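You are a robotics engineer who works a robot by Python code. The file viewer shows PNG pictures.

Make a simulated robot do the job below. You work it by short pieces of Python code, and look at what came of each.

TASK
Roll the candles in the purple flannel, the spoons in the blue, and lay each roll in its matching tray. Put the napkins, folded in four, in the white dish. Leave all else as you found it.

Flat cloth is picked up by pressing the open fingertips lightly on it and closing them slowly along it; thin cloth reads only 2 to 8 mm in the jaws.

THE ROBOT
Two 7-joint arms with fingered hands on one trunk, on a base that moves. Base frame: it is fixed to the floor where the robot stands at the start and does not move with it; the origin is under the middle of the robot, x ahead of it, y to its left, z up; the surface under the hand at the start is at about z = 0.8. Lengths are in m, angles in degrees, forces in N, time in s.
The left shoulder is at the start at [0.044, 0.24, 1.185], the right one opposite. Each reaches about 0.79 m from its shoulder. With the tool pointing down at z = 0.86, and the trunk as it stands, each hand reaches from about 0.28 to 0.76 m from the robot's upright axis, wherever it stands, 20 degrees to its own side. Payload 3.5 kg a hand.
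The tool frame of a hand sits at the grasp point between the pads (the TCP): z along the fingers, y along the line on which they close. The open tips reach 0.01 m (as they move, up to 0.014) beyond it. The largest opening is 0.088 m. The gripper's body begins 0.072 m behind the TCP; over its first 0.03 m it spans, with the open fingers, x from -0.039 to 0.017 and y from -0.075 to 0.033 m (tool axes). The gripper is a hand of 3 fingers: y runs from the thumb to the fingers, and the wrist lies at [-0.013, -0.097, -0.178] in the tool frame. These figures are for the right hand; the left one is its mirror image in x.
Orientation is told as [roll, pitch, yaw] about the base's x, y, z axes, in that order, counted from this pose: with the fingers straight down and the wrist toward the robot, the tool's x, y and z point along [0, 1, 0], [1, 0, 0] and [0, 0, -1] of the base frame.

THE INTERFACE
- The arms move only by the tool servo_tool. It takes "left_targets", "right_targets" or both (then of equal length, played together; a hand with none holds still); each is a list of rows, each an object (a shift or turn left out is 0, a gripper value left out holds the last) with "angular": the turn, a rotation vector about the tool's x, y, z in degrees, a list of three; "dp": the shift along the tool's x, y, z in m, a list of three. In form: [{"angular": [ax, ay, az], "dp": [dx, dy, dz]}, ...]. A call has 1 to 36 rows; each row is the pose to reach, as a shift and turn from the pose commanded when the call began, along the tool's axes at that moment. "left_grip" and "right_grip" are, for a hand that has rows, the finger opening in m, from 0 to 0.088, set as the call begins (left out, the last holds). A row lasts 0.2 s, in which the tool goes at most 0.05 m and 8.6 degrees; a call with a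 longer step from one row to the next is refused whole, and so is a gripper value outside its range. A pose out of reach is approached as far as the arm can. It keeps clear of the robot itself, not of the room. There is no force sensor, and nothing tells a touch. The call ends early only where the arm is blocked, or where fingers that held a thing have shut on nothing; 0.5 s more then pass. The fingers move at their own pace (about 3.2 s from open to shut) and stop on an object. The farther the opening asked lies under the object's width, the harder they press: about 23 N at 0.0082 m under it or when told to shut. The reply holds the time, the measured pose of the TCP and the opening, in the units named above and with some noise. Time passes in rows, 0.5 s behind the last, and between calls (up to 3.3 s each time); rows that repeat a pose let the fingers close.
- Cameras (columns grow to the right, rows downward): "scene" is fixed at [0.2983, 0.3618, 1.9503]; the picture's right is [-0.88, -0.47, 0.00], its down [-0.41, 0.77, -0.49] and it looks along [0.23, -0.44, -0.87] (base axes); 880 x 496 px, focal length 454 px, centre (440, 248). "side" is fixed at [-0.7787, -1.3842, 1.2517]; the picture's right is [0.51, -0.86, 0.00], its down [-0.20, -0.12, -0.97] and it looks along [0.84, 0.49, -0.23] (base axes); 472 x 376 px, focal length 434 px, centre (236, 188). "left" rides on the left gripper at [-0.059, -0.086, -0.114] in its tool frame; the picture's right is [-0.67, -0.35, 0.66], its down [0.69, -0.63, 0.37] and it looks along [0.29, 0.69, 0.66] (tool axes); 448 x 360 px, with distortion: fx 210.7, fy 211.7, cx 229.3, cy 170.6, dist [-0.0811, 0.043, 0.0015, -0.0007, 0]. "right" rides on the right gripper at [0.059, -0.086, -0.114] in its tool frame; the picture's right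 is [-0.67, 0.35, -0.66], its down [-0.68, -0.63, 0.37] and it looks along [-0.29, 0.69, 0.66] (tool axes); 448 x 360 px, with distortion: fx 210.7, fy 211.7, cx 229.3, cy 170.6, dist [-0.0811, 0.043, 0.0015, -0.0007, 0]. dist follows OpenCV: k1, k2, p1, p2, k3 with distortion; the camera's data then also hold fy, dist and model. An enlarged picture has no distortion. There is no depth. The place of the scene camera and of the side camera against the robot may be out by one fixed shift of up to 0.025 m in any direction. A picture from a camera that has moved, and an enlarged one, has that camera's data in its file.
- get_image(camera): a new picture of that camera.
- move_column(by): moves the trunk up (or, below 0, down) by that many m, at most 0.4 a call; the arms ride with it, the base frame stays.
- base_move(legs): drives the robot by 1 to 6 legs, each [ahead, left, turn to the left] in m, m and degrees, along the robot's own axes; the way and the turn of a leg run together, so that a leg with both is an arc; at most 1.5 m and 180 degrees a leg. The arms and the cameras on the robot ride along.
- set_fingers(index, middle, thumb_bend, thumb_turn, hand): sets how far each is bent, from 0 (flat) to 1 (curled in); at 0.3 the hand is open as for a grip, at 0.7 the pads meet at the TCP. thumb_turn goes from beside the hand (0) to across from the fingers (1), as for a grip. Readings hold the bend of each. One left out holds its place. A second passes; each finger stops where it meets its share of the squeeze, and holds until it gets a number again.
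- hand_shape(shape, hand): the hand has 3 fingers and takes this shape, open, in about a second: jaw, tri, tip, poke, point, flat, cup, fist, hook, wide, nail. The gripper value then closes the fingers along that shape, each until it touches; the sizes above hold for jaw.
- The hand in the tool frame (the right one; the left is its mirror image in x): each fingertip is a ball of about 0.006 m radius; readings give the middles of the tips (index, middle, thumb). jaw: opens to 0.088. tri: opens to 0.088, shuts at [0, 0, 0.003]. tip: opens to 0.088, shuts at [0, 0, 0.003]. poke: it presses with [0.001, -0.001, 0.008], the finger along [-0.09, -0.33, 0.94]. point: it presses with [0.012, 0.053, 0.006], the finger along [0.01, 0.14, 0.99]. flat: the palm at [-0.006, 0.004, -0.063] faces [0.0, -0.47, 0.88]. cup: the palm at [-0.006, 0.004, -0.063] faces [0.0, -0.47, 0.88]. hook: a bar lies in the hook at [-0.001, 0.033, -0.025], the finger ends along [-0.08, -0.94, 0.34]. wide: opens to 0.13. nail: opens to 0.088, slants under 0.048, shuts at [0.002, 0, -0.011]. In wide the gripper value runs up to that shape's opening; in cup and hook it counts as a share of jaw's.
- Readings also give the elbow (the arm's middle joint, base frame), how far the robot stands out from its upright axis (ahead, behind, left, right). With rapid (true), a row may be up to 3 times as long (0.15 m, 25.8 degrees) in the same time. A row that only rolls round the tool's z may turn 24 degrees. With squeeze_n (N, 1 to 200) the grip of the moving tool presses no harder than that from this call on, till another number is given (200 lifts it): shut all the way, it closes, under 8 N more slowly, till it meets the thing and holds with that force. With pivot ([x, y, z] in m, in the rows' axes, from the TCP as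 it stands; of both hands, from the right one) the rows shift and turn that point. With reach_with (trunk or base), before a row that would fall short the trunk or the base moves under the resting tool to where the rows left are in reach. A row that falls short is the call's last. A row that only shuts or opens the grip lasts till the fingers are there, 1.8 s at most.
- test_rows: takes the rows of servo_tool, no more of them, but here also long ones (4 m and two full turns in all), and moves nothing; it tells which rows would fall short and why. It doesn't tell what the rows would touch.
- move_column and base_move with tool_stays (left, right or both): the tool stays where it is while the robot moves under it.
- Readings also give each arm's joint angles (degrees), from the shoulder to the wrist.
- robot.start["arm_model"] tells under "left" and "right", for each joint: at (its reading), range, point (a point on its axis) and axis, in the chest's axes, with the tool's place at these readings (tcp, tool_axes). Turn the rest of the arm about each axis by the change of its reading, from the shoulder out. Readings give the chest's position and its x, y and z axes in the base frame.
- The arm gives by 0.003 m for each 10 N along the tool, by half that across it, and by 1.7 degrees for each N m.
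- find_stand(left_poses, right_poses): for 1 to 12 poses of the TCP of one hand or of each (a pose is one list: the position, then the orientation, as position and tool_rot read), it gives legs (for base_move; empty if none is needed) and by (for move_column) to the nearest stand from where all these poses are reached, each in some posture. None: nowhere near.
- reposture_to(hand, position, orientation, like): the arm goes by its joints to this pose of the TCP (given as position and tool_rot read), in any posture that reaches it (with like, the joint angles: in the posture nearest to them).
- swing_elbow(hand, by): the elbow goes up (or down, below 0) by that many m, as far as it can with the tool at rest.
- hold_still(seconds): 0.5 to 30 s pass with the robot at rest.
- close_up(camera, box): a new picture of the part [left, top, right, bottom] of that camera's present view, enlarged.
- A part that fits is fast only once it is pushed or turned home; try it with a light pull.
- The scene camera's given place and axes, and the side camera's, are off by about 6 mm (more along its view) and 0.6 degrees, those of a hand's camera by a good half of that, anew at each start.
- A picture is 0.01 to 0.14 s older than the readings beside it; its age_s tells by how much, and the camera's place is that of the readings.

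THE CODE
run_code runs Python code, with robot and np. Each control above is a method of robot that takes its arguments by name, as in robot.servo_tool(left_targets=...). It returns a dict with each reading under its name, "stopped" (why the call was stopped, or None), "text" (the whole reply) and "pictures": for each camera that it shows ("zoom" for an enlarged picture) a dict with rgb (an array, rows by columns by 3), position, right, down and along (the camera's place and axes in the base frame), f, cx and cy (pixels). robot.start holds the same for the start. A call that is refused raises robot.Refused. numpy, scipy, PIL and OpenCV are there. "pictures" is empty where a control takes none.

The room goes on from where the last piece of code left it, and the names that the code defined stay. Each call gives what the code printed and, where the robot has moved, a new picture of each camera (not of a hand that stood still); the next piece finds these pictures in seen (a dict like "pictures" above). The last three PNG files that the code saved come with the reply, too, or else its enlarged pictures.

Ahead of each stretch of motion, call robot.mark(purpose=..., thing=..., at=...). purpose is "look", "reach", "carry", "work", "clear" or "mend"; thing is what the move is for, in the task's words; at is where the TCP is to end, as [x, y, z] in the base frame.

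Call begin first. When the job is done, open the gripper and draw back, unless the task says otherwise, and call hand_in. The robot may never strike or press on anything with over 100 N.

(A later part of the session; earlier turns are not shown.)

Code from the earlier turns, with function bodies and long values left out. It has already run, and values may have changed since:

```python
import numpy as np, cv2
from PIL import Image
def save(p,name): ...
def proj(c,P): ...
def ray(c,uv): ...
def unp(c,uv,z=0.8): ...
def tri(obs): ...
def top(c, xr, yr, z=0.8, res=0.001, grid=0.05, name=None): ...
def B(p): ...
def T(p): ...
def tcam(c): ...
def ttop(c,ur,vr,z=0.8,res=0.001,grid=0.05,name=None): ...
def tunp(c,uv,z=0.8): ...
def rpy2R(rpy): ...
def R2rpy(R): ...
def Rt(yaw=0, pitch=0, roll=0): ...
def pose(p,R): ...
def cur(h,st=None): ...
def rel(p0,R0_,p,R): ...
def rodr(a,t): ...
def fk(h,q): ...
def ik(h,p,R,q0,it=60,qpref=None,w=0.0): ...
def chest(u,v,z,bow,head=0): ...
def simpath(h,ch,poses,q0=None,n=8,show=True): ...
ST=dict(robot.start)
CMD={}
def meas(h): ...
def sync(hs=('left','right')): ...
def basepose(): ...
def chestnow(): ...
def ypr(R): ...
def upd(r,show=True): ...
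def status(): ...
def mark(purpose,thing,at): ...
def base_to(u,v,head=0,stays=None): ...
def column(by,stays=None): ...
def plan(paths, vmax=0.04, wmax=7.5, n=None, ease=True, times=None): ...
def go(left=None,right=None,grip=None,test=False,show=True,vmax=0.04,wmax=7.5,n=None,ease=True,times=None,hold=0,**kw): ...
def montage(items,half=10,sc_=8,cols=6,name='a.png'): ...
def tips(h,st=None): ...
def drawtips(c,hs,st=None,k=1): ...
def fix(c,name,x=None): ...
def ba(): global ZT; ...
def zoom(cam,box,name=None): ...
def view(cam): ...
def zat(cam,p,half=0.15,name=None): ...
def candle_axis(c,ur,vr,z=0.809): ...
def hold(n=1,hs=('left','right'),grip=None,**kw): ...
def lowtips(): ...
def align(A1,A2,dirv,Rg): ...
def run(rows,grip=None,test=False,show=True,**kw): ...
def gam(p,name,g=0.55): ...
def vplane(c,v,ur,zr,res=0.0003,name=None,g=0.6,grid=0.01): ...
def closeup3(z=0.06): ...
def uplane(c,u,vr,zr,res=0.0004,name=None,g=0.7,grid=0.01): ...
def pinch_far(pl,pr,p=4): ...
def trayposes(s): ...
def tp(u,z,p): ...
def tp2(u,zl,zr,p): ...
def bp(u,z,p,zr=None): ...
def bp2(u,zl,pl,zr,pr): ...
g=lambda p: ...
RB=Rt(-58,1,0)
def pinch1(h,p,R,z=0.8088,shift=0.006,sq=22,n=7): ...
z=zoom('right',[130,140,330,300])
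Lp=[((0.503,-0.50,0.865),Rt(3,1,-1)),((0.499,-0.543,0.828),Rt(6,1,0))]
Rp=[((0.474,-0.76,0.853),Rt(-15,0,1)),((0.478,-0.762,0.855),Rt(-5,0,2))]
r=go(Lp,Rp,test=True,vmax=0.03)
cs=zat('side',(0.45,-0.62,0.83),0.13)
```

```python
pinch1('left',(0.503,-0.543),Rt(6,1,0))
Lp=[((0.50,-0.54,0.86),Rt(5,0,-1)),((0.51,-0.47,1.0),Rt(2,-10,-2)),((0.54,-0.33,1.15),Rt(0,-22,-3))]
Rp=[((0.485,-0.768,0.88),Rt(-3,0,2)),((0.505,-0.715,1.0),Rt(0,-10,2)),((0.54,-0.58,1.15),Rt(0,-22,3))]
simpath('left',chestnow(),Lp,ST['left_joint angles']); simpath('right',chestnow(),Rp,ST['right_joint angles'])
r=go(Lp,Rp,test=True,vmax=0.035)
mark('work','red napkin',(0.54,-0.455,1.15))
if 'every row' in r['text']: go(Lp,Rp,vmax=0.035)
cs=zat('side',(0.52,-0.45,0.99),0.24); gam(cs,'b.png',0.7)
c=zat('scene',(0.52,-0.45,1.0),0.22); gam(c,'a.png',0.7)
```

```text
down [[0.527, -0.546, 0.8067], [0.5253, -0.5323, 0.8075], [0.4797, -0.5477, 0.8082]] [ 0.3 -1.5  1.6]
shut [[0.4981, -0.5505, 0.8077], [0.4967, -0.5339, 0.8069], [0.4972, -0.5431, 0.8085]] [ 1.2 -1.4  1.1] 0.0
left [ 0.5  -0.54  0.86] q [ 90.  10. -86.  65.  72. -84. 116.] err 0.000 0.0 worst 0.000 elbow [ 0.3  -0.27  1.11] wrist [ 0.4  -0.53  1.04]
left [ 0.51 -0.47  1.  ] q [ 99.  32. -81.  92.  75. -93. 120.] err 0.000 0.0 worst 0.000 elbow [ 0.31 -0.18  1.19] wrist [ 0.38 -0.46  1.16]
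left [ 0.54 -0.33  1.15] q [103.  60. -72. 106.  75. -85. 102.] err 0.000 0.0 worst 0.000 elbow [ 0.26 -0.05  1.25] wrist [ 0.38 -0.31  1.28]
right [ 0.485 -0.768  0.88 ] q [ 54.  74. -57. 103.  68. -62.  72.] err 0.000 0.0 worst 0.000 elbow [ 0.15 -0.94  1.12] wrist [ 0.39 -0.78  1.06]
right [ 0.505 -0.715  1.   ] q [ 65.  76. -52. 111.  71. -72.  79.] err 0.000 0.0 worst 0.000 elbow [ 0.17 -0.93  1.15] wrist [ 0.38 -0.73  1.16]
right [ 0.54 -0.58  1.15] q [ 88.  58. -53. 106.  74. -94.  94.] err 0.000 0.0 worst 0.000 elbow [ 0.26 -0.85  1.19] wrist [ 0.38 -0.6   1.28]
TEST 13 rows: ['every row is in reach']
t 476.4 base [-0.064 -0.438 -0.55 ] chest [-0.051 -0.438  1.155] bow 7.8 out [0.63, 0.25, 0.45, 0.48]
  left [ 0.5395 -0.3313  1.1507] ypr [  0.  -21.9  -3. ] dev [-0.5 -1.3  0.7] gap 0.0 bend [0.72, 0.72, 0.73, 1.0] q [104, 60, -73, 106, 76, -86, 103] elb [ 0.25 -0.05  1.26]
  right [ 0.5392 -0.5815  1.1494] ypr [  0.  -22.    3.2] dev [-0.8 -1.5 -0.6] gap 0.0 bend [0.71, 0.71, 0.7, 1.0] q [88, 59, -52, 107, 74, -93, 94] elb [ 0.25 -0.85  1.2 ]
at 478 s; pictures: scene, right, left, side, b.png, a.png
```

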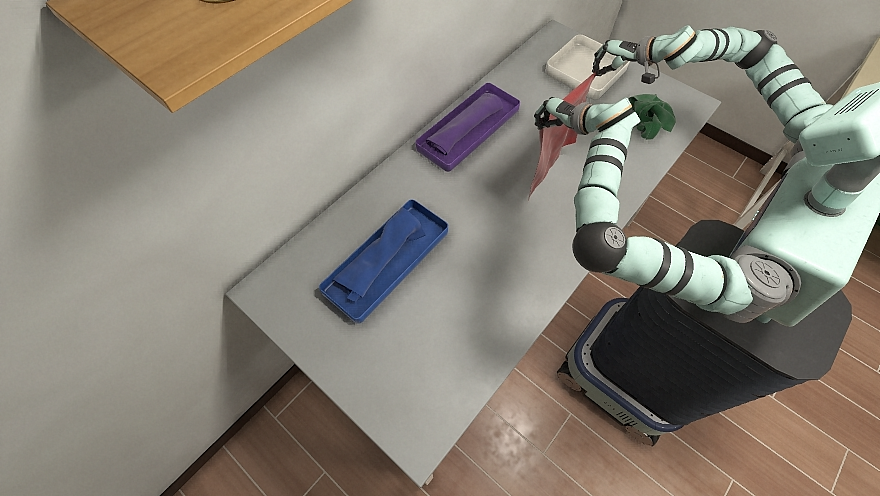

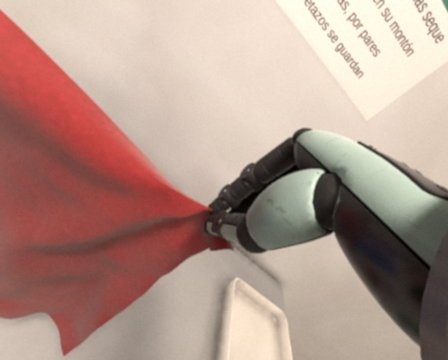

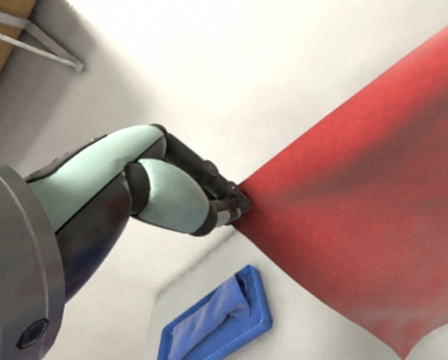

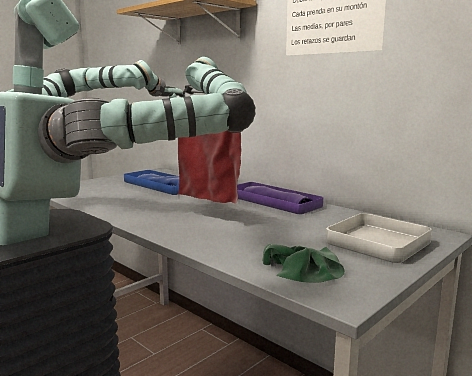

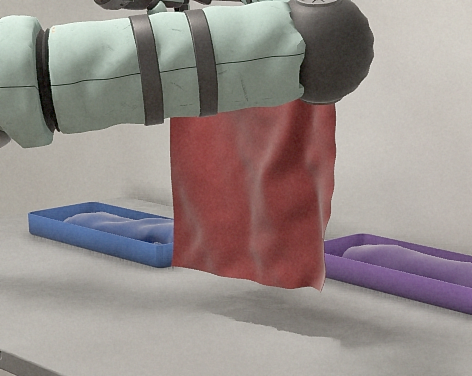

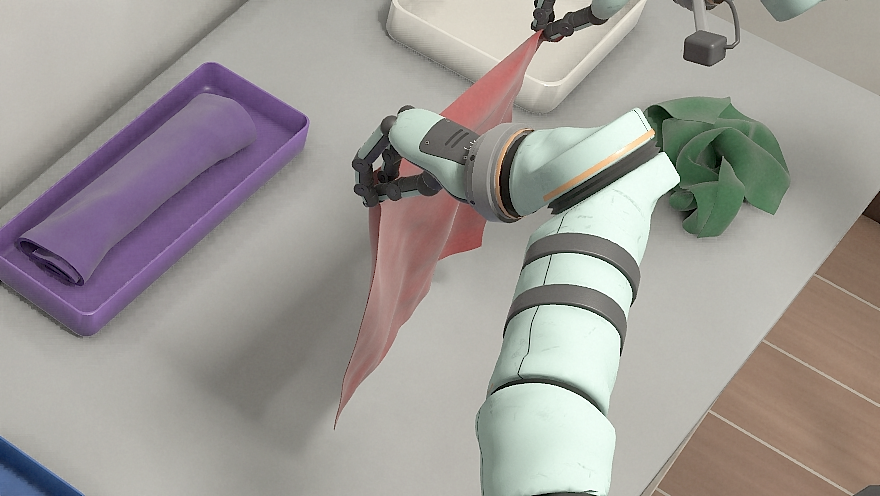

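```python
p1,e1=tri([(cs,(173,267)),(c,(335,428))]); p2,e2=tri([(cs,(322,291)),(c,(482,246))])
print(T(p1).round(4),np.round(e1,4),T(p2).round(4),np.round(e2,4))
uplane(cs,0.54,(-0.64,-0.28),(0.80,1.2),0.0007,'a.png')
z=zoom('left',[150,100,448,300]); z2=zoom('right',[0,60,300,300]); Image.fromarray(np.hstack([cv2.resize(z['rgb'],(448,300)),cv2.resize(z2['rgb'],(400,300))])).save('b.png')
```

```text
[ 0.5173 -0.3236  0.8636] [0.0005 0.0005] [ 0.5285 -0.5935  0.8786] [0.0001 0.0001]
at 478 s; pictures: a.png, b.png
```

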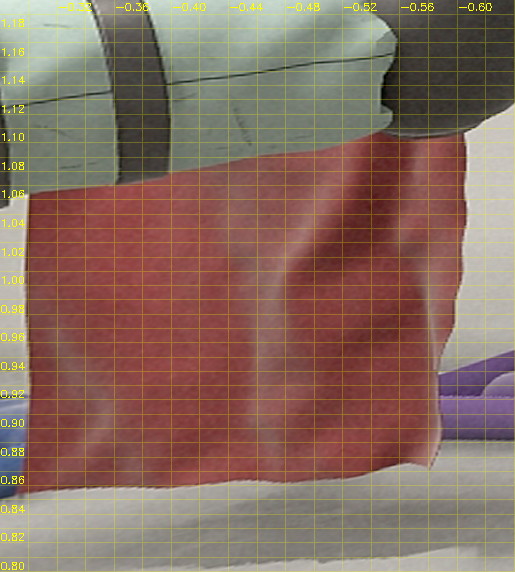

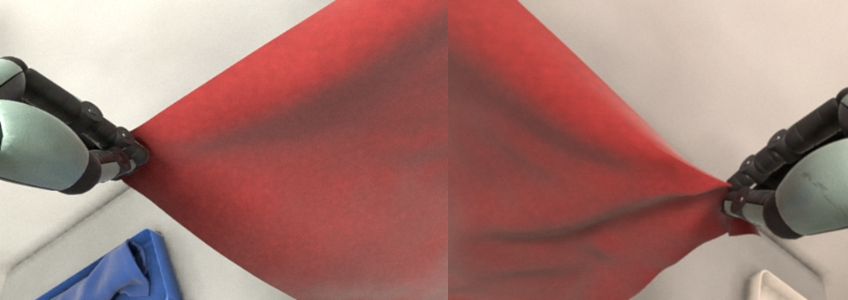

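```python
wp=[(0.555,1.105,-17),(0.525,1.078,-12),(0.478,1.045,-6),(0.415,0.99,1),(0.365,0.938,6)]
Lp=[((u,-0.318,z),Rt(0,p,-3)) for u,z,p in wp]; Rp=[((u,-0.572,z-0.014),Rt(0,p,3)) for u,z,p in wp]
simpath('left',chestnow(),Lp,ST['left_joint angles']); simpath('right',chestnow(),Rp,ST['right_joint angles'])
r=go(Lp,Rp,test=True,vmax=0.022)
mark('work','red napkin',(0.365,-0.445,0.93))
if 'every row' in r['text']: go(Lp,Rp,vmax=0.022)
cs=zat('side',(0.46,-0.45,0.85),0.17); gam(cs,'b.png',0.7)
c=zat('scene',(0.46,-0.45,0.82),0.2); ttop(c,(0.30,0.64),(-0.65,-0.25),0.801,0.0005,0.02,'a.png')
```

```text
left [ 0.555 -0.318  1.105] q [ 99.  59. -74. 101.  75. -80.  98.] err 0.000 0.0 worst 0.000 elbow [ 0.26 -0.05  1.24] wrist [ 0.41 -0.3   1.25]
left [ 0.525 -0.318  1.078] q [ 98.  60. -76. 107.  79. -83. 102.] err 0.000 0.0 worst 0.000 elbow [ 0.26 -0.04  1.23] wrist [ 0.39 -0.3   1.23]
left [ 0.478 -0.318  1.045] q [ 97.  62. -77. 115.  83. -86. 107.] err 0.000 0.0 worst 0.000 elbow [ 0.25 -0.03  1.23] wrist [ 0.36 -0.3   1.21]
left [ 0.415 -0.318  0.99 ] q [ 94.  64. -81. 125.  84. -88. 116.] err 0.000 0.0 worst 0.000 elbow [ 0.25 -0.02  1.22] wrist [ 0.32 -0.3   1.17]
left [ 0.365 -0.318  0.938] q [ 89.  63. -84. 131.  80. -90. 124.] err 0.000 0.0 worst 0.000 elbow [ 0.25 -0.02  1.19] wrist [ 0.29 -0.3   1.12]
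right [ 0.555 -0.572  1.091] q [ 84.  54. -56. 101.  71. -90.  93.] err 0.000 0.0 worst 0.000 elbow [ 0.26 -0.83  1.17] wrist [ 0.41 -0.59  1.23]
right [ 0.525 -0.572  1.064] q [ 82.  56. -57. 106.  76. -93.  97.] err 0.000 0.0 worst 0.000 elbow [ 0.26 -0.84  1.16] wrist [ 0.39 -0.59  1.22]
right [ 0.478 -0.572  1.031] q [ 80.  58. -58. 114.  81. -97. 103.] err 0.000 0.0 worst 0.000 elbow [ 0.25 -0.86  1.16] wrist [ 0.36 -0.59  1.2 ]
right [ 0.415 -0.572  0.976] q [  76.   60.  -62.  124.   83. -100.  112.] err 0.000 0.0 worst 0.000 elbow [ 0.24 -0.87  1.14] wrist [ 0.32 -0.59  1.15]
right [ 0.365 -0.572  0.924] q [  70.   60.  -66.  131.   80. -101.  118.] err 0.000 0.0 worst 0.000 elbow [ 0.23 -0.88  1.12] wrist [ 0.29 -0.59  1.11]
TEST 16 rows: ['every row is in reach']
t 481.3 base [-0.064 -0.438 -0.55 ] chest [-0.051 -0.438  1.156] bow 7.7 out [0.47, 0.25, 0.49, 0.5]
  left [ 0.3636 -0.3196  0.9388] ypr [-0.1  5.8 -2.8] dev [-1.4 -1.6  0.8] gap 0.0 bend [0.72, 0.72, 0.74, 1.0] q [89, 62, -83, 132, 81, -91, 125] elb [ 0.25 -0.02  1.19]
  right [ 0.3643 -0.5737  0.923 ] ypr [-0.1  5.6  3.2] dev [-0.7 -1.7 -1. ] gap 0.0 bend [0.71, 0.71, 0.7, 1.0] q [70, 61, -66, 132, 80, -101, 118] elb [ 0.22 -0.88  1.12]
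at 481 s; pictures: scene, right, left, side, b.png, a.png
```

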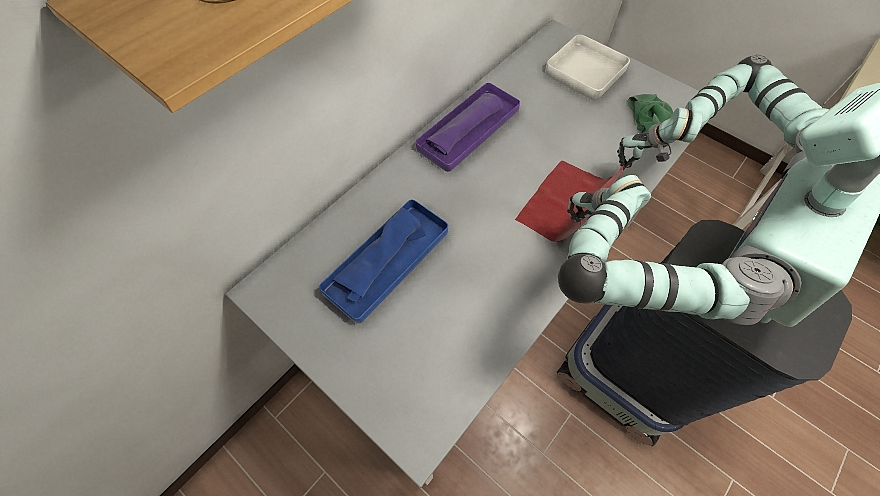

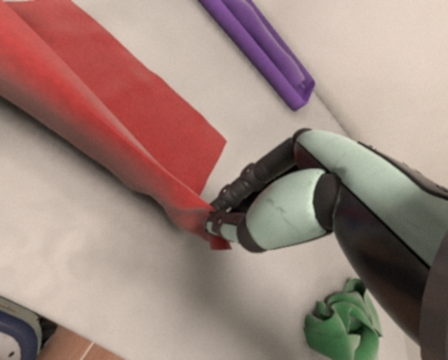

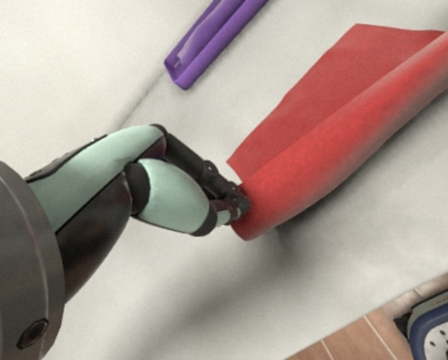

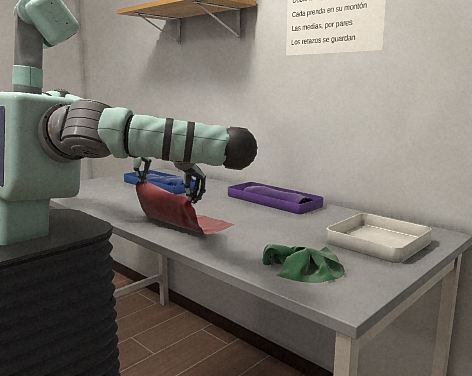

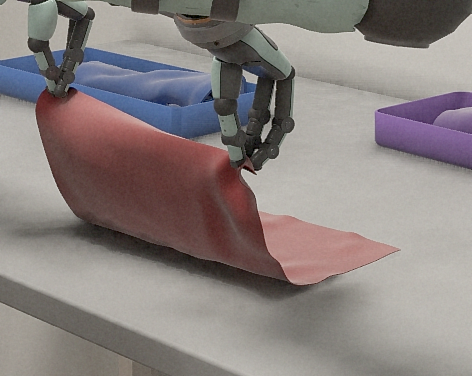

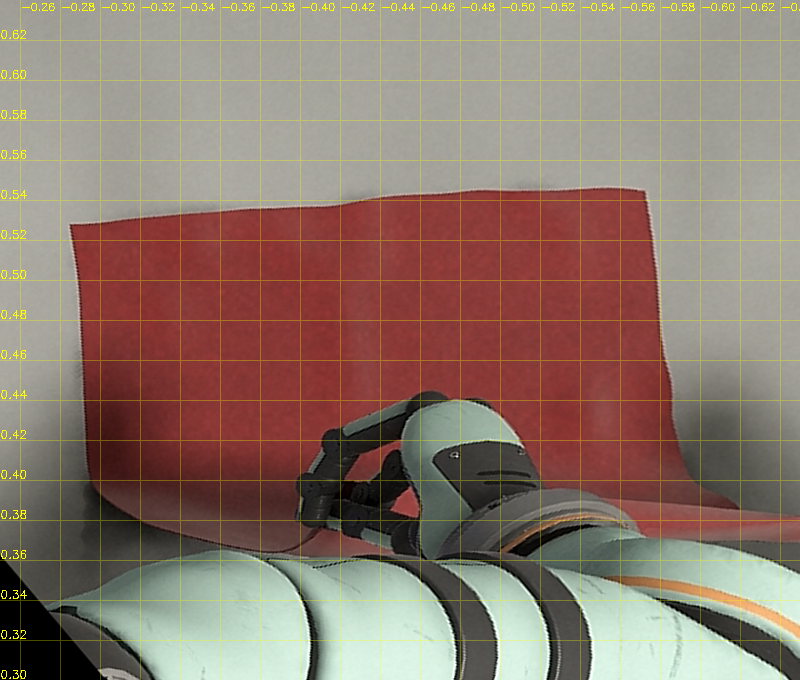

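```python
Lp=[((0.415,-0.312,0.925),Rt(1,8,-3)),((0.468,-0.305,0.895),Rt(2,10,-3)),((0.503,-0.300,0.855),Rt(3,11,-2)),((0.519,-0.298,0.819),Rt(3,12,-2))]
Rp=[((0.420,-0.566,0.912),Rt(1,8,3)),((0.472,-0.558,0.886),Rt(2,10,3)),((0.508,-0.553,0.85),Rt(3,11,2)),((0.524,-0.551,0.820),Rt(3,12,2))]
r=go(Lp,Rp,test=True,vmax=0.02)
mark('work','red napkin',(0.52,-0.425,0.82))
if 'every row' in r['text']: go(Lp,Rp,vmax=0.02)
cs=zat('side',(0.46,-0.45,0.83),0.15); gam(cs,'b.png',0.7)
a=ttop(view('left'),(0.44,0.58),(-0.44,-0.25),0.806,0.0003,0.01); b=ttop(view('right'),(0.44,0.58),(-0.62,-0.43),0.806,0.0003,0.01)
Image.fromarray(np.hstack([a,b])).save('a.png')
```

```text
TEST 12 rows: ['every row is in reach']
t 484.3 base [-0.064 -0.438 -0.55 ] chest [-0.05  -0.438  1.156] bow 7.8 out [0.64, 0.25, 0.43, 0.41]
  left [ 0.5186 -0.2992  0.8192] ypr [ 2.9 11.8 -1.7] dev [-0.4 -1.2  0.2] gap 0.0 bend [0.72, 0.72, 0.74, 1.0] q [78, 45, -83, 83, 78, -69, 88] elb [ 0.28 -0.08  1.11]
  right [ 0.5241 -0.5519  0.8191] ypr [ 2.9 11.9  2.1] dev [ 0.1 -0.9 -0.9] gap 0.0 bend [0.71, 0.71, 0.7, 1.0] q [69, 37, -65, 78, 74, -78, 77] elb [ 0.27 -0.78  1.06]
at 484 s; pictures: scene, right, left, side, b.png, a.png
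```

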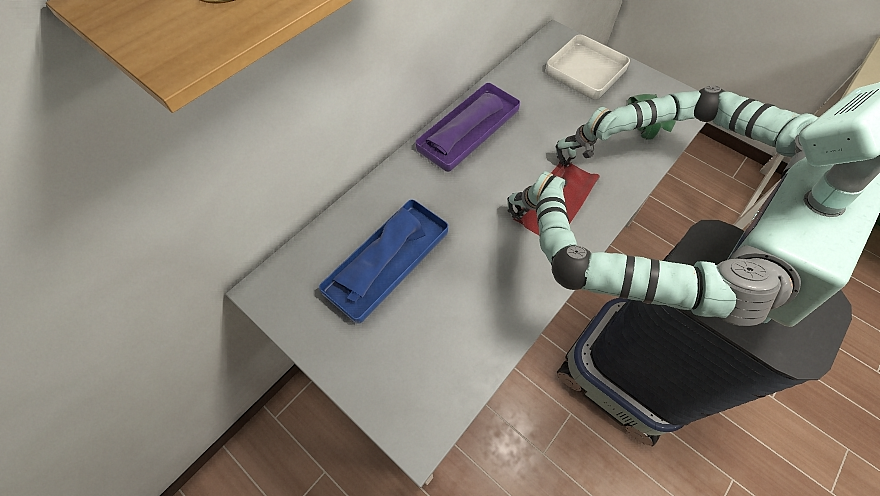

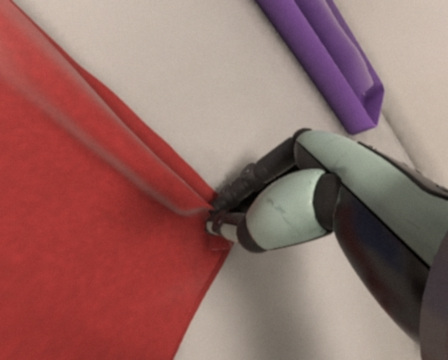

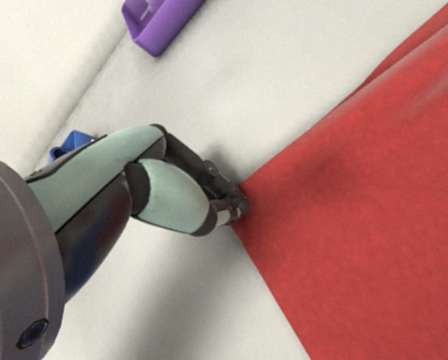

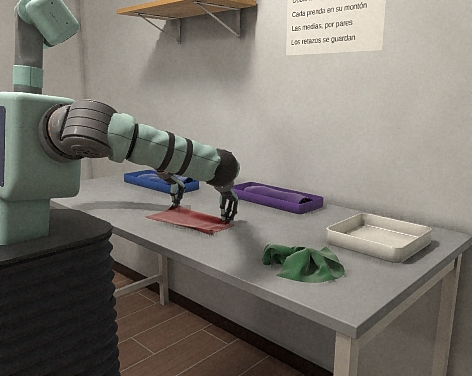

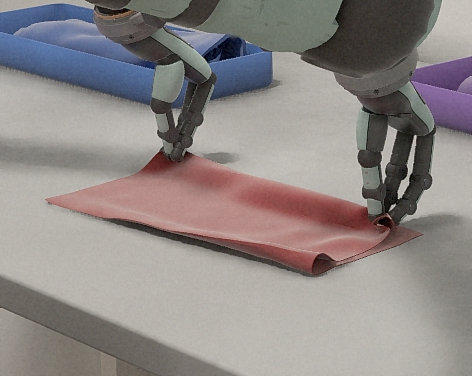

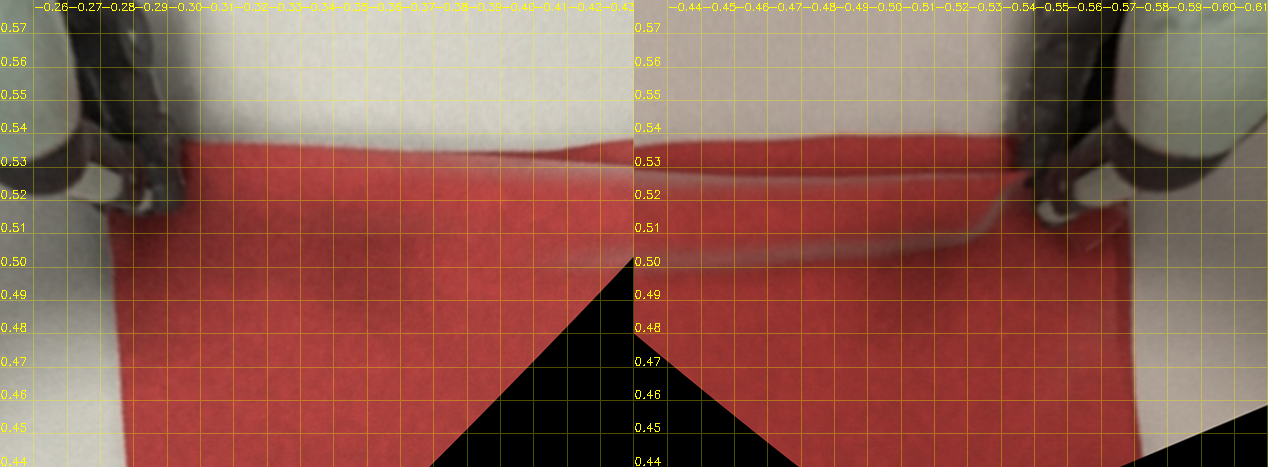

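```python
mark('clear','red napkin',(0.5,-0.425,0.89))
Lp=[((0.524,-0.298,0.820),Rt(3,10,-2)),((0.532,-0.296,0.832),Rt(3,8,-2)),((0.51,-0.27,0.885),Rt(-10,2,-2))]
Rp=[((0.534,-0.551,0.819),Rt(3,10,2)),((0.552,-0.551,0.824),Rt(3,8,2)),((0.535,-0.57,0.885),Rt(15,2,2))]
go(Lp,Rp,grip=0.02,times=[2.5,2.5,3],n=8)
cs=zat('side',(0.46,-0.45,0.82),0.15); gam(cs,'b.png',0.7)
c=zat('scene',(0.46,-0.43,0.82),0.19); ttop(c,(0.32,0.60),(-0.63,-0.23),0.803,0.0005,0.02,'a.png')
ttop(cs,(0.32,0.60),(-0.63,-0.23),0.803,0.0005,0.02,'c.png')
```

```text
t 486.4 base [-0.064 -0.438 -0.55 ] chest [-0.051 -0.438  1.156] bow 7.7 out [0.65, 0.25, 0.49, 0.45]
  left [ 0.509  -0.2712  0.8855] ypr [-9.8  2.1 -1.8] dev [-1.  -1.2  0.5] gap 0.0191 bend [0.61, 0.61, 0.61, 1.0] q [79, 59, -81, 99, 71, -62, 80] elb [ 0.25 -0.02  1.15]
  right [ 0.5351 -0.5711  0.8844] ypr [15.  2.  2.] dev [ 0.1 -1.1 -0.6] gap 0.0199 bend [0.61, 0.61, 0.61, 1.0] q [69, 47, -61, 89, 72, -71, 65] elb [ 0.25 -0.82  1.08]
at 486 s; pictures: scene, right, left, side, b.png, a.png, c.png
```

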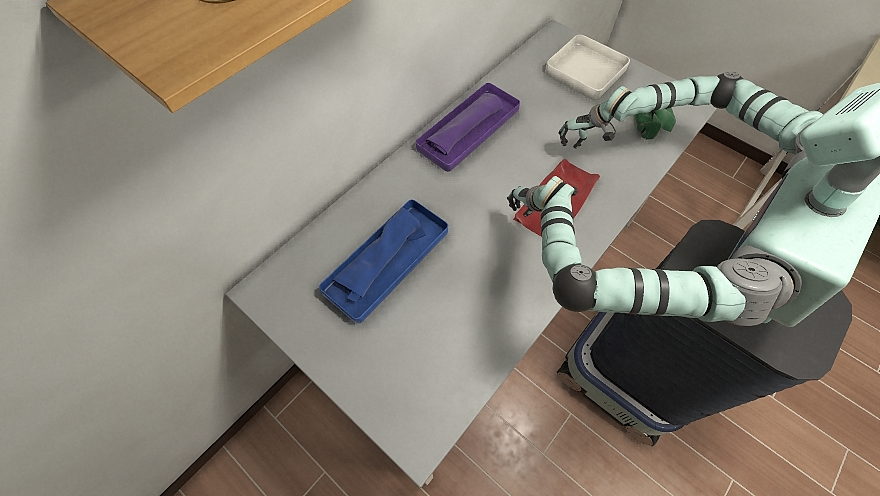

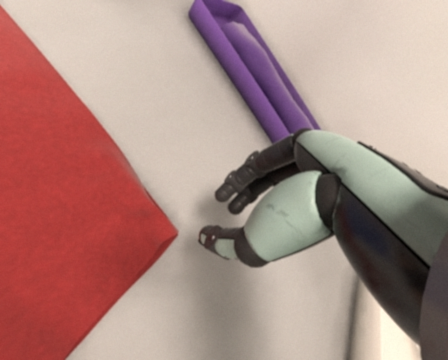

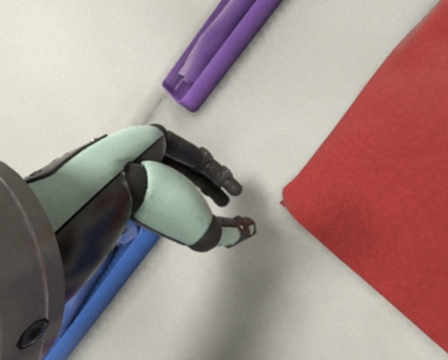

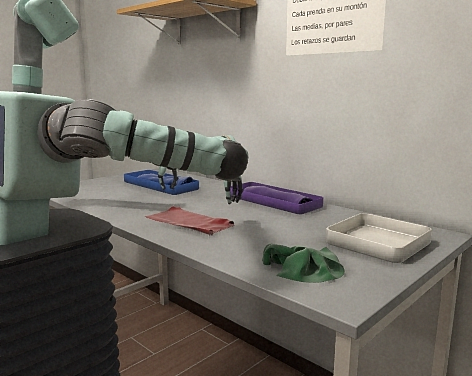

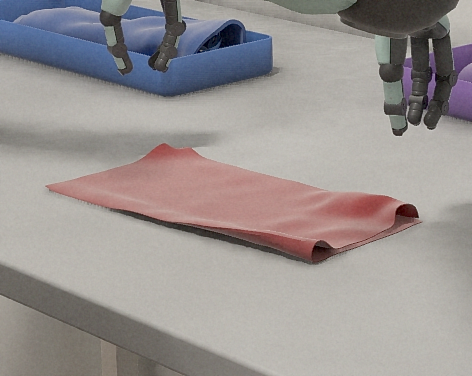

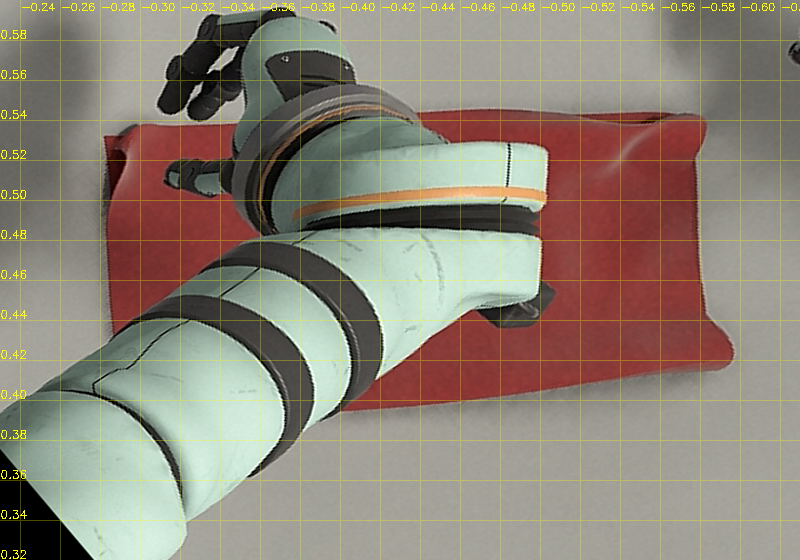

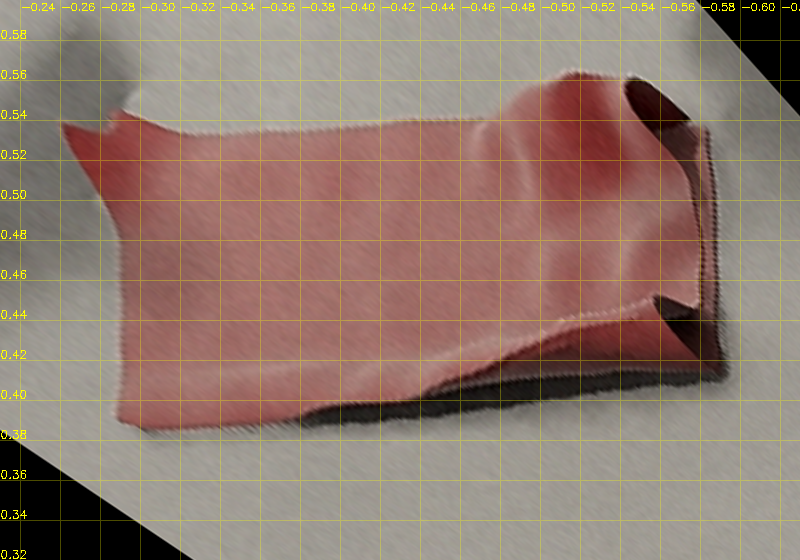

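```python
status()
c=view('scene'); save(c['rgb'],'a.png') if False else None
ttop(c,(0.25,0.95),(-1.2,-0.1),0.801,name='b.png')
```

```text
t 486.4 base [-0.064 -0.438 -0.55 ] chest [-0.051 -0.438  1.156] bow 7.7 out [0.65, 0.25, 0.49, 0.45]
  left [ 0.509  -0.2712  0.8855] ypr [-9.8  2.1 -1.8] dev [-1.  -1.2  0.5] gap 0.0191 bend [0.61, 0.61, 0.61, 1.0] q [79, 59, -81, 99, 71, -62, 80] elb [ 0.25 -0.02  1.15]
  right [ 0.5351 -0.5711  0.8844] ypr [15.  2.  2.] dev [ 0.1 -1.1 -0.6] gap 0.0199 bend [0.61, 0.61, 0.61, 1.0] q [69, 47, -61, 89, 72, -71, 65] elb [ 0.25 -0.82  1.08]
at 486 s; pictures: b.png
```

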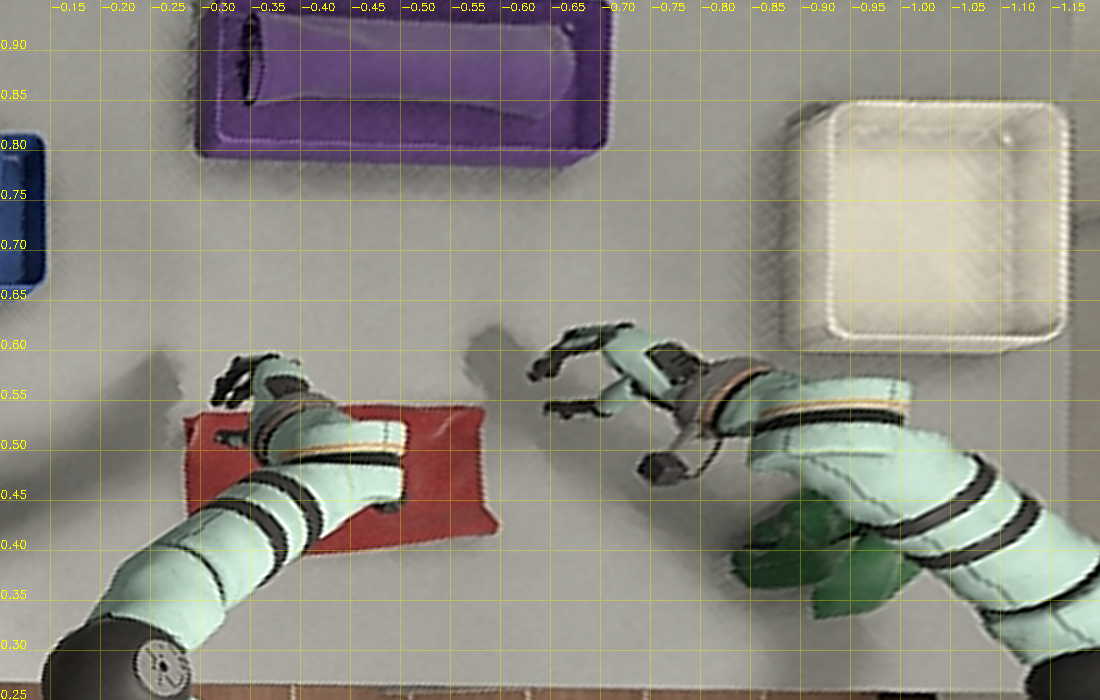

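```python
cl=view('left'); cr=view('right')
from PIL import Image
im=np.hstack([cl['rgb'],cr['rgb']])
Image.fromarray(im).resize((1792,720),Image.LANCZOS).save('a.png')
ttop(cl,(0.33,0.63),(-0.66,-0.2),0.802,res=0.0005,name='b.png')
ttop(cr,(0.33,0.63),(-0.66,-0.2),0.802,res=0.0005,name='c.png')
```

```text
at 486 s; pictures: a.png, b.png, c.png
```

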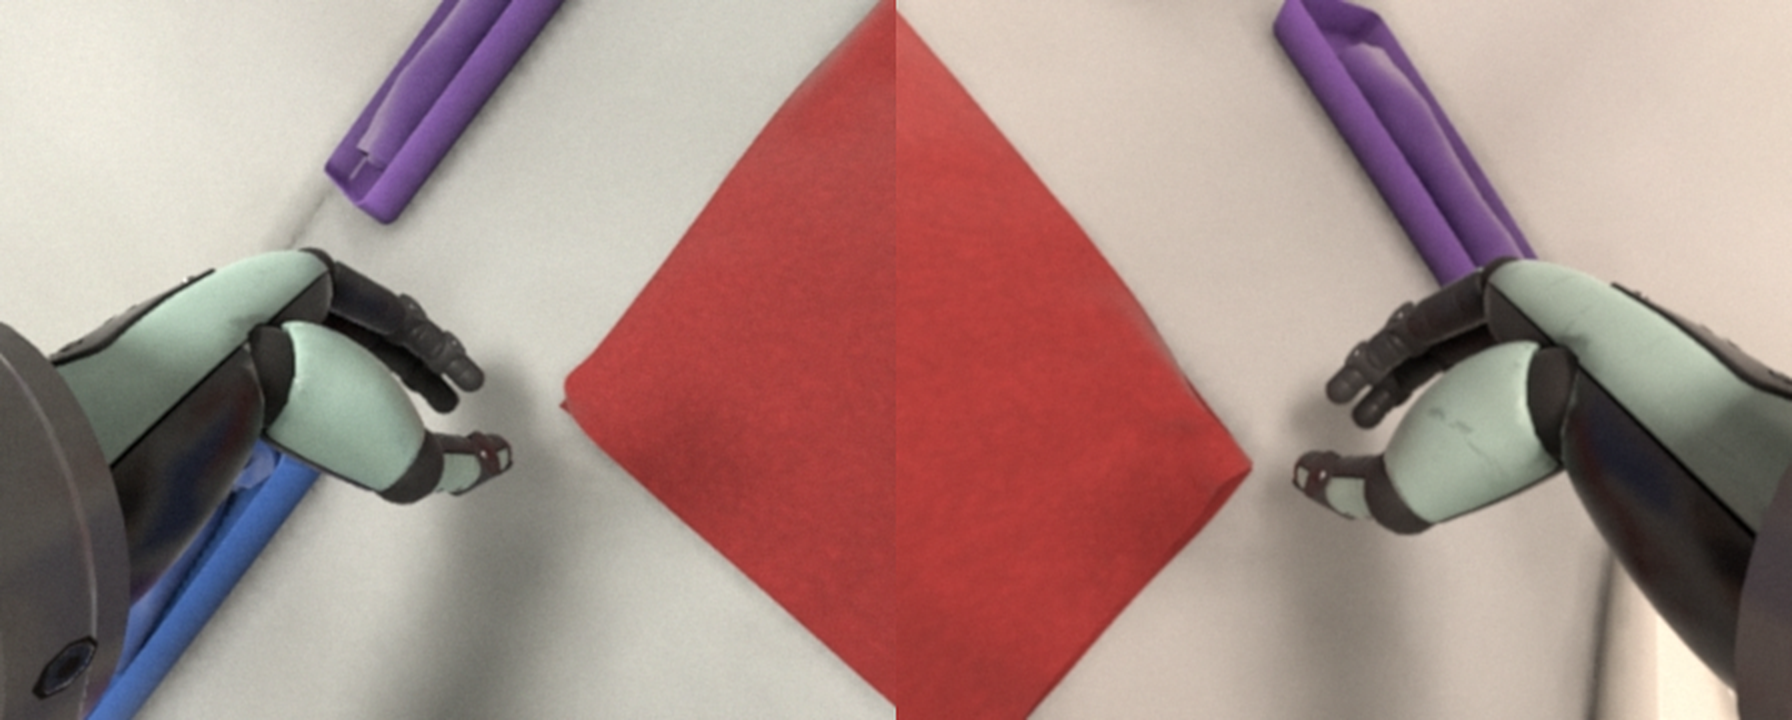

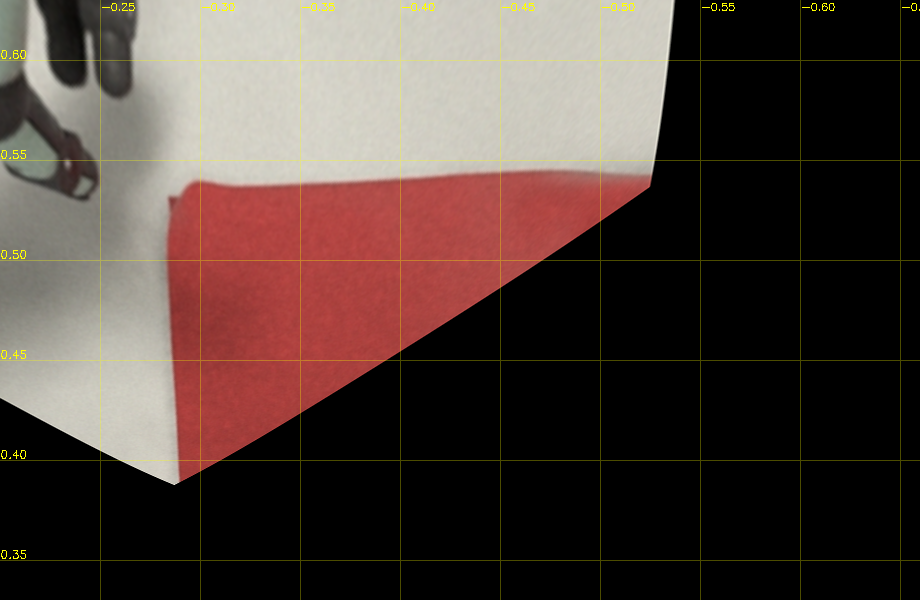

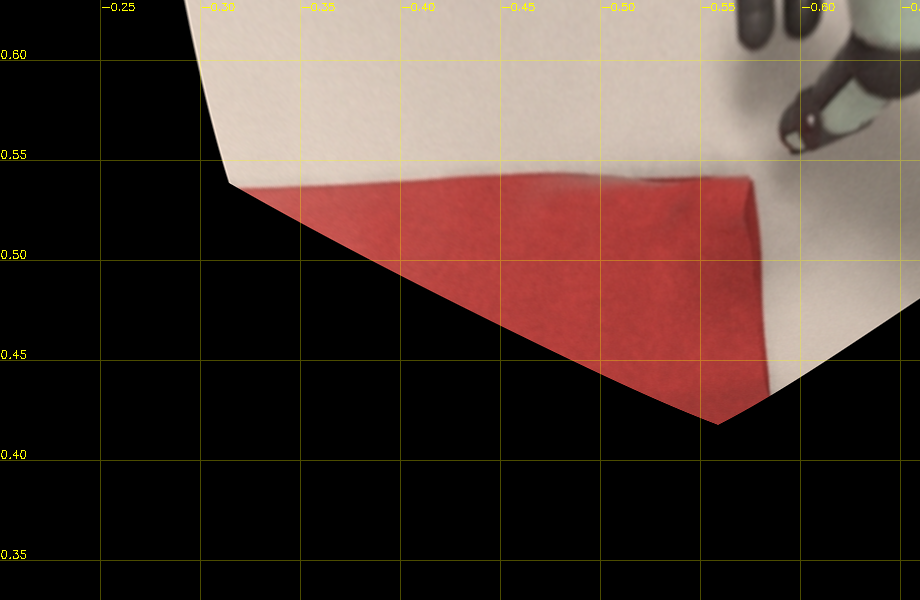

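```python
for bu,bv in [(-0.064,-0.438),(-0.01,-0.438)]:
    ch=chest(bu+0.013,bv,1.156,7.7)
    print('base',bu,bv)
    R_=[(CMD['right'][0],CMD['right'][1]),((0.52,-0.43,0.88),Rt(50,0,0)),((0.515,-0.29,0.809),Rt(80,-3,0)),((0.52,-0.43,0.91),Rt(80,-8,0)),((0.525,-0.57,0.82),Rt(80,-15,0))]
    L_=[(CMD['left'][0],CMD['left'][1]),((0.42,-0.27,0.88),Rt(-50,0,0)),((0.405,-0.29,0.809),Rt(-80,-5,0)),((0.41,-0.43,0.91),Rt(-80,-5,0)),((0.42,-0.575,0.82),Rt(-80,0,0))]
    simpath('right',ch,R_,ST['right_joint angles']); simpath('left',ch,L_,ST['left_joint angles'])
```

```text
base -0.064 -0.438
right [ 0.535 -0.57   0.885] q [ 69.  47. -61.  89.  72. -71.  65.] err 0.000 0.0 worst 0.000 elbow [ 0.26 -0.82  1.08] wrist [ 0.45 -0.61  1.07]
right [ 0.52 -0.43  0.88] q [ 74.  30. -63.  76.  83. -62.  25.] err 0.000 0.0 worst 0.000 elbow [ 0.29 -0.74  1.07] wrist [ 0.47 -0.51  1.06]
right [ 0.515 -0.29   0.809] q [ 81.  -7. -52.  17. 107. -58. -44.] err 0.010 1.0 worst 0.010 elbow [ 0.26 -0.55  1.06] wrist [ 0.5  -0.4   0.98]
right [ 0.52 -0.43  0.91] q [ 72.  28. -50.  65. 112. -70. -24.] err 0.000 0.0 worst 0.000 elbow [ 0.29 -0.73  1.06] wrist [ 0.51 -0.55  1.07]
right [ 0.525 -0.57   0.82 ] q [ 56.  35. -39.  56. 125. -74. -53.] err 0.000 0.0 worst 0.000 elbow [ 0.24 -0.79  1.01] wrist [ 0.51 -0.71  0.97]
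left [ 0.51  -0.27   0.885] q [ 79.  58. -81.  98.  71. -61.  78.] err 0.000 0.0 worst 0.000 elbow [ 0.25 -0.02  1.15] wrist [ 0.42 -0.24  1.07]
left [ 0.42 -0.27  0.88] q [ 76.  71. -84. 112.  83. -39.  26.] err 0.000 0.0 worst 0.000 elbow [0.21 0.03 1.16] wrist [ 0.37 -0.19  1.06]
left [ 0.405 -0.29   0.809] q [ 63.  61. -77.  97. 120. -40. -41.] err 0.000 0.0 worst 0.000 elbow [0.21 0.01 1.09] wrist [ 0.4  -0.18  0.98]
left [ 0.41 -0.43  0.91] q [ 85.  49. -84. 101. 109. -40.  -8.] err 0.000 0.0 worst 0.000 elbow [ 0.28 -0.07  1.15] wrist [ 0.4  -0.32  1.08]
left [ 0.42  -0.575  0.82 ] q [ 85.  16. -88.  68. 103. -40.  -4.] err 0.000 0.0 worst 0.000 elbow [ 0.3  -0.23  1.09] wrist [ 0.42 -0.48  1.  ]
base -0.01 -0.438
right [ 0.535 -0.57   0.885] q [ 65.  53. -62. 104.  69. -76.  75.] err 0.000 0.0 worst 0.000 elbow [ 0.29 -0.85  1.08] wrist [ 0.45 -0.61  1.07]
right [ 0.52 -0.43  0.88] q [ 71.  36. -65.  92.  76. -64.  39.] err 0.000 0.0 worst 0.000 elbow [ 0.33 -0.77  1.07] wrist [ 0.47 -0.51  1.06]
right [ 0.515 -0.29   0.809] q [ 73.   6. -63.  50.  97. -55. -20.] err 0.000 0.0 worst 0.000 elbow [ 0.33 -0.61  1.03] wrist [ 0.51 -0.4   0.98]
right [ 0.52 -0.43  0.91] q [ 69.  36. -56.  84. 107. -63. -13.] err 0.000 0.0 worst 0.000 elbow [ 0.33 -0.77  1.06] wrist [ 0.51 -0.55  1.07]
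right [ 0.525 -0.57   0.82 ] q [ 49.  44. -44.  77. 122. -64. -47.] err 0.000 0.0 worst 0.000 elbow [ 0.26 -0.84  1.  ] wrist [ 0.51 -0.71  0.97]
left [ 0.51  -0.27   0.885] q [ 77.  64. -81. 112.  66. -65.  89.] err 0.000 0.0 worst 0.000 elbow [0.28 0.   1.15] wrist [ 0.42 -0.24  1.07]
left [ 0.42 -0.27  0.88] q [ 75.  76. -87. 125.  70. -39.  39.] err 0.000 0.0 worst 0.000 elbow [0.24 0.04 1.17] wrist [ 0.37 -0.19  1.06]
left [ 0.405 -0.29   0.809] q [ 69.  68. -90. 110. 112. -27. -37.] err 0.000 0.0 worst 0.000 elbow [0.26 0.03 1.13] wrist [ 0.4  -0.18  0.98]
left [ 0.41 -0.43  0.91] q [ 92.  53. -95. 114.  94. -30.   8.] err 0.000 0.0 worst 0.000 elbow [ 0.33 -0.06  1.19] wrist [ 0.4  -0.32  1.08]
left [ 0.42  -0.575  0.82 ] q [ 90.  19. -97.  83.  88. -33.  17.] err 0.000 0.0 worst 0.000 elbow [ 0.36 -0.22  1.12] wrist [ 0.42 -0.48  1.  ]
at 486 s; pictures: none, as the robot has not moved
```

```python
mark('reach','red napkin',(0.515,-0.295,0.81))
base_to(-0.008,-0.438,0)
RR2=Rt(85,1,2); RL2=Rt(-82,1,-2)
pathR=[((0.56,-0.45,0.885),Rt(45,2,2)),((0.525,-0.33,0.865),Rt(78,1,2)),((0.516,-0.292,0.84),RR2)]
pathL=[((0.46,-0.255,0.885),Rt(-40,2,-2)),((0.41,-0.28,0.865),Rt(-74,1,-2)),((0.406,-0.296,0.84),RL2)]
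r=go(left=pathL,right=pathR,test=True); print(r['text'][:600])
for h in('left','right'):
    p,R=meas(h); print(h,((T(tips(h))-p)@R).round(4))
```

```text
t 488.0 base [-0.006 -0.442  0.25 ] chest [ 0.008 -0.437  1.156] bow 7.8 out [0.65, 0.26, 0.49, 0.45]
  left [ 0.5662 -0.2664  0.8852] ypr [-9.4  2.2 -1.8] dev [0. 0. 0.] gap 0.0191 bend [0.61, 0.61, 0.61, 1.0] q [79, 59, -81, 100, 71, -62, 80] elb [ 0.3  -0.02  1.15]
  right [ 0.5936 -0.5666  0.8841] ypr [15.4  2.1  2.1] dev [0. 0. 0.] gap 0.0199 bend [0.61, 0.61, 0.61, 1.0] q [69, 47, -61, 89, 72, -71, 65] elb [ 0.31 -0.82  1.08]
TEST 11 rows: ['every row is in reach']
every row is in reach
left fingertips at the last pose, as now bent (base frame): [[0.323, -0.394, 0.836], [0.337, -0.396, 0.837], [0.331, -0.362, 0.839]]
right fingertips at the last pose, as now bent (base frame): [[0.438, -0.383, 0.837], [0.452, -0.388, 0.836], [0.433, -0.416, 0.838]]
left [[-0.0041  0.0148  0.0046]
 [ 0.0093  0.0155  0.0034]
 [-0.0003 -0.0172  0.0014]]
right [[ 0.0047  0.0157  0.0029]
 [-0.0097  0.0156  0.004 ]
 [ 0.0002 -0.0178  0.0019]]
at 488 s; pictures: scene, right, left, side
```

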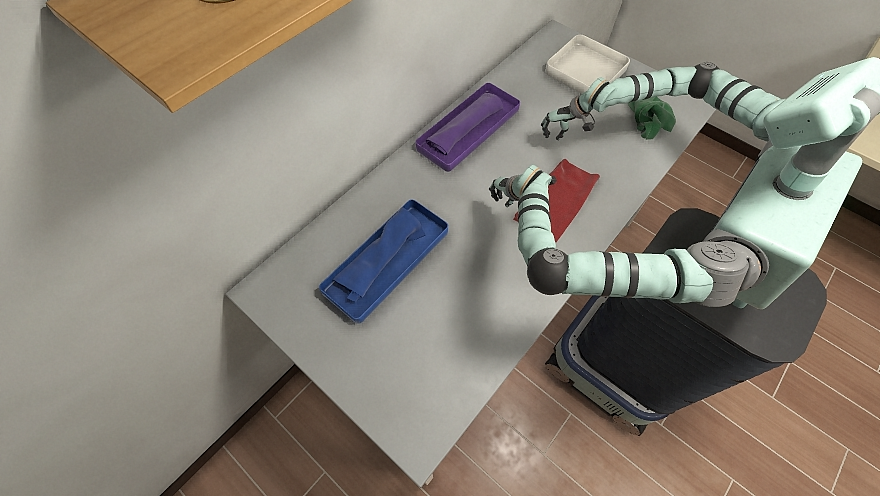

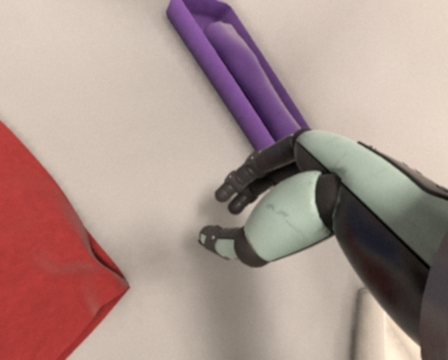

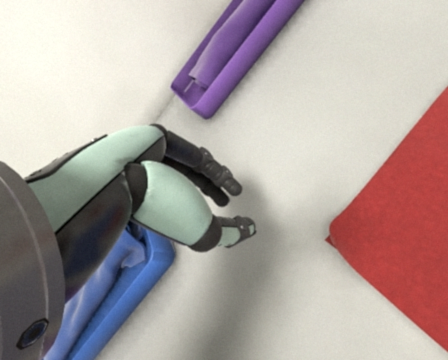

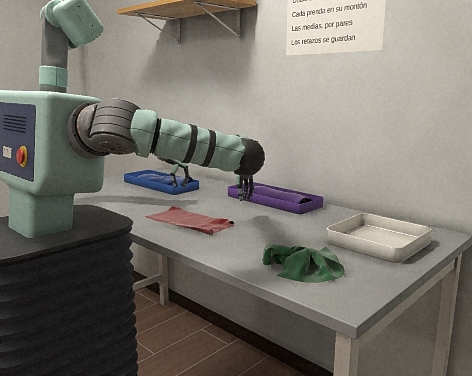

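```python
z1=zoom('right',[0,180,180,340],'a.png')
z2=zoom('side',[135,185,255,255],'b.png')
z3=zoom('left',[290,160,448,320],'c.png')
```

```text
at 488 s; pictures: a.png, b.png, c.png
```

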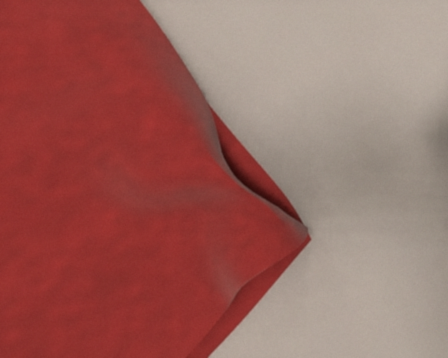

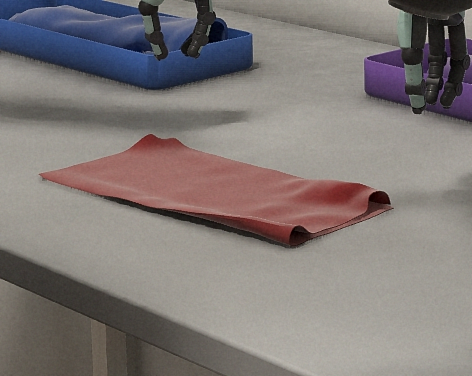

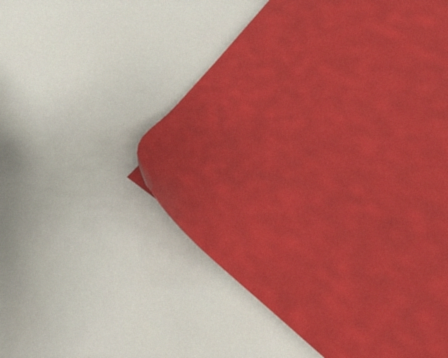

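```python
RR2=Rt(86,2,2); RL2=Rt(-83,-5,-2)
pathR=[((0.565,-0.45,0.885),Rt(45,2,2)),((0.525,-0.33,0.865),Rt(78,2,2)),((0.514,-0.292,0.835),RR2)]
pathL=[((0.48,-0.255,0.885),Rt(-42,0,-2)),((0.415,-0.28,0.865),Rt(-74,-4,-2)),((0.405,-0.297,0.835),RL2)]
mark('reach','red napkin',(0.514,-0.292,0.809))
r=go(left=pathL,right=pathR,grip=0.034)
cl=view('left'); cr=view('right')
ttop(cl,(0.33,0.6),(-0.42,-0.2),0.802,res=0.0004,grid=0.02,name='b.png')
ttop(cr,(0.33,0.6),(-0.42,-0.2),0.802,res=0.0004,grid=0.02,name='c.png')
for h in('left','right'): print(h,T(tips(h)).round(4).tolist())
```

```text
t 491.6 base [-0.006 -0.442  0.25 ] chest [ 0.006 -0.436  1.157] bow 7.6 out [0.59, 0.26, 0.54, 0.31]
  left [ 0.4052 -0.2972  0.8353] ypr [-83.2  -5.   -2. ] dev [ 0.2 -0.2  0.3] gap 0.0319 bend [0.55, 0.54, 0.56, 1.0] q [65, 68, -80, 111, 116, -39, -34] elb [0.25 0.03 1.12]
  right [ 0.5143 -0.2923  0.8353] ypr [86.   2.   1.8] dev [ 0.3 -0.3  0.3] gap 0.0328 bend [0.54, 0.54, 0.55, 1.0] q [77, 4, -59, 46, 102, -68, -21] elb [ 0.33 -0.6   1.05]
left [[0.4025, -0.3211, 0.8332], [0.4169, -0.319, 0.8344], [0.4021, -0.2739, 0.8312]]
right [[0.5106, -0.2697, 0.8304], [0.5255, -0.27, 0.8303], [0.5125, -0.3149, 0.8337]]
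at 492 s; pictures: scene, right, left, side, b.png, c.png
```

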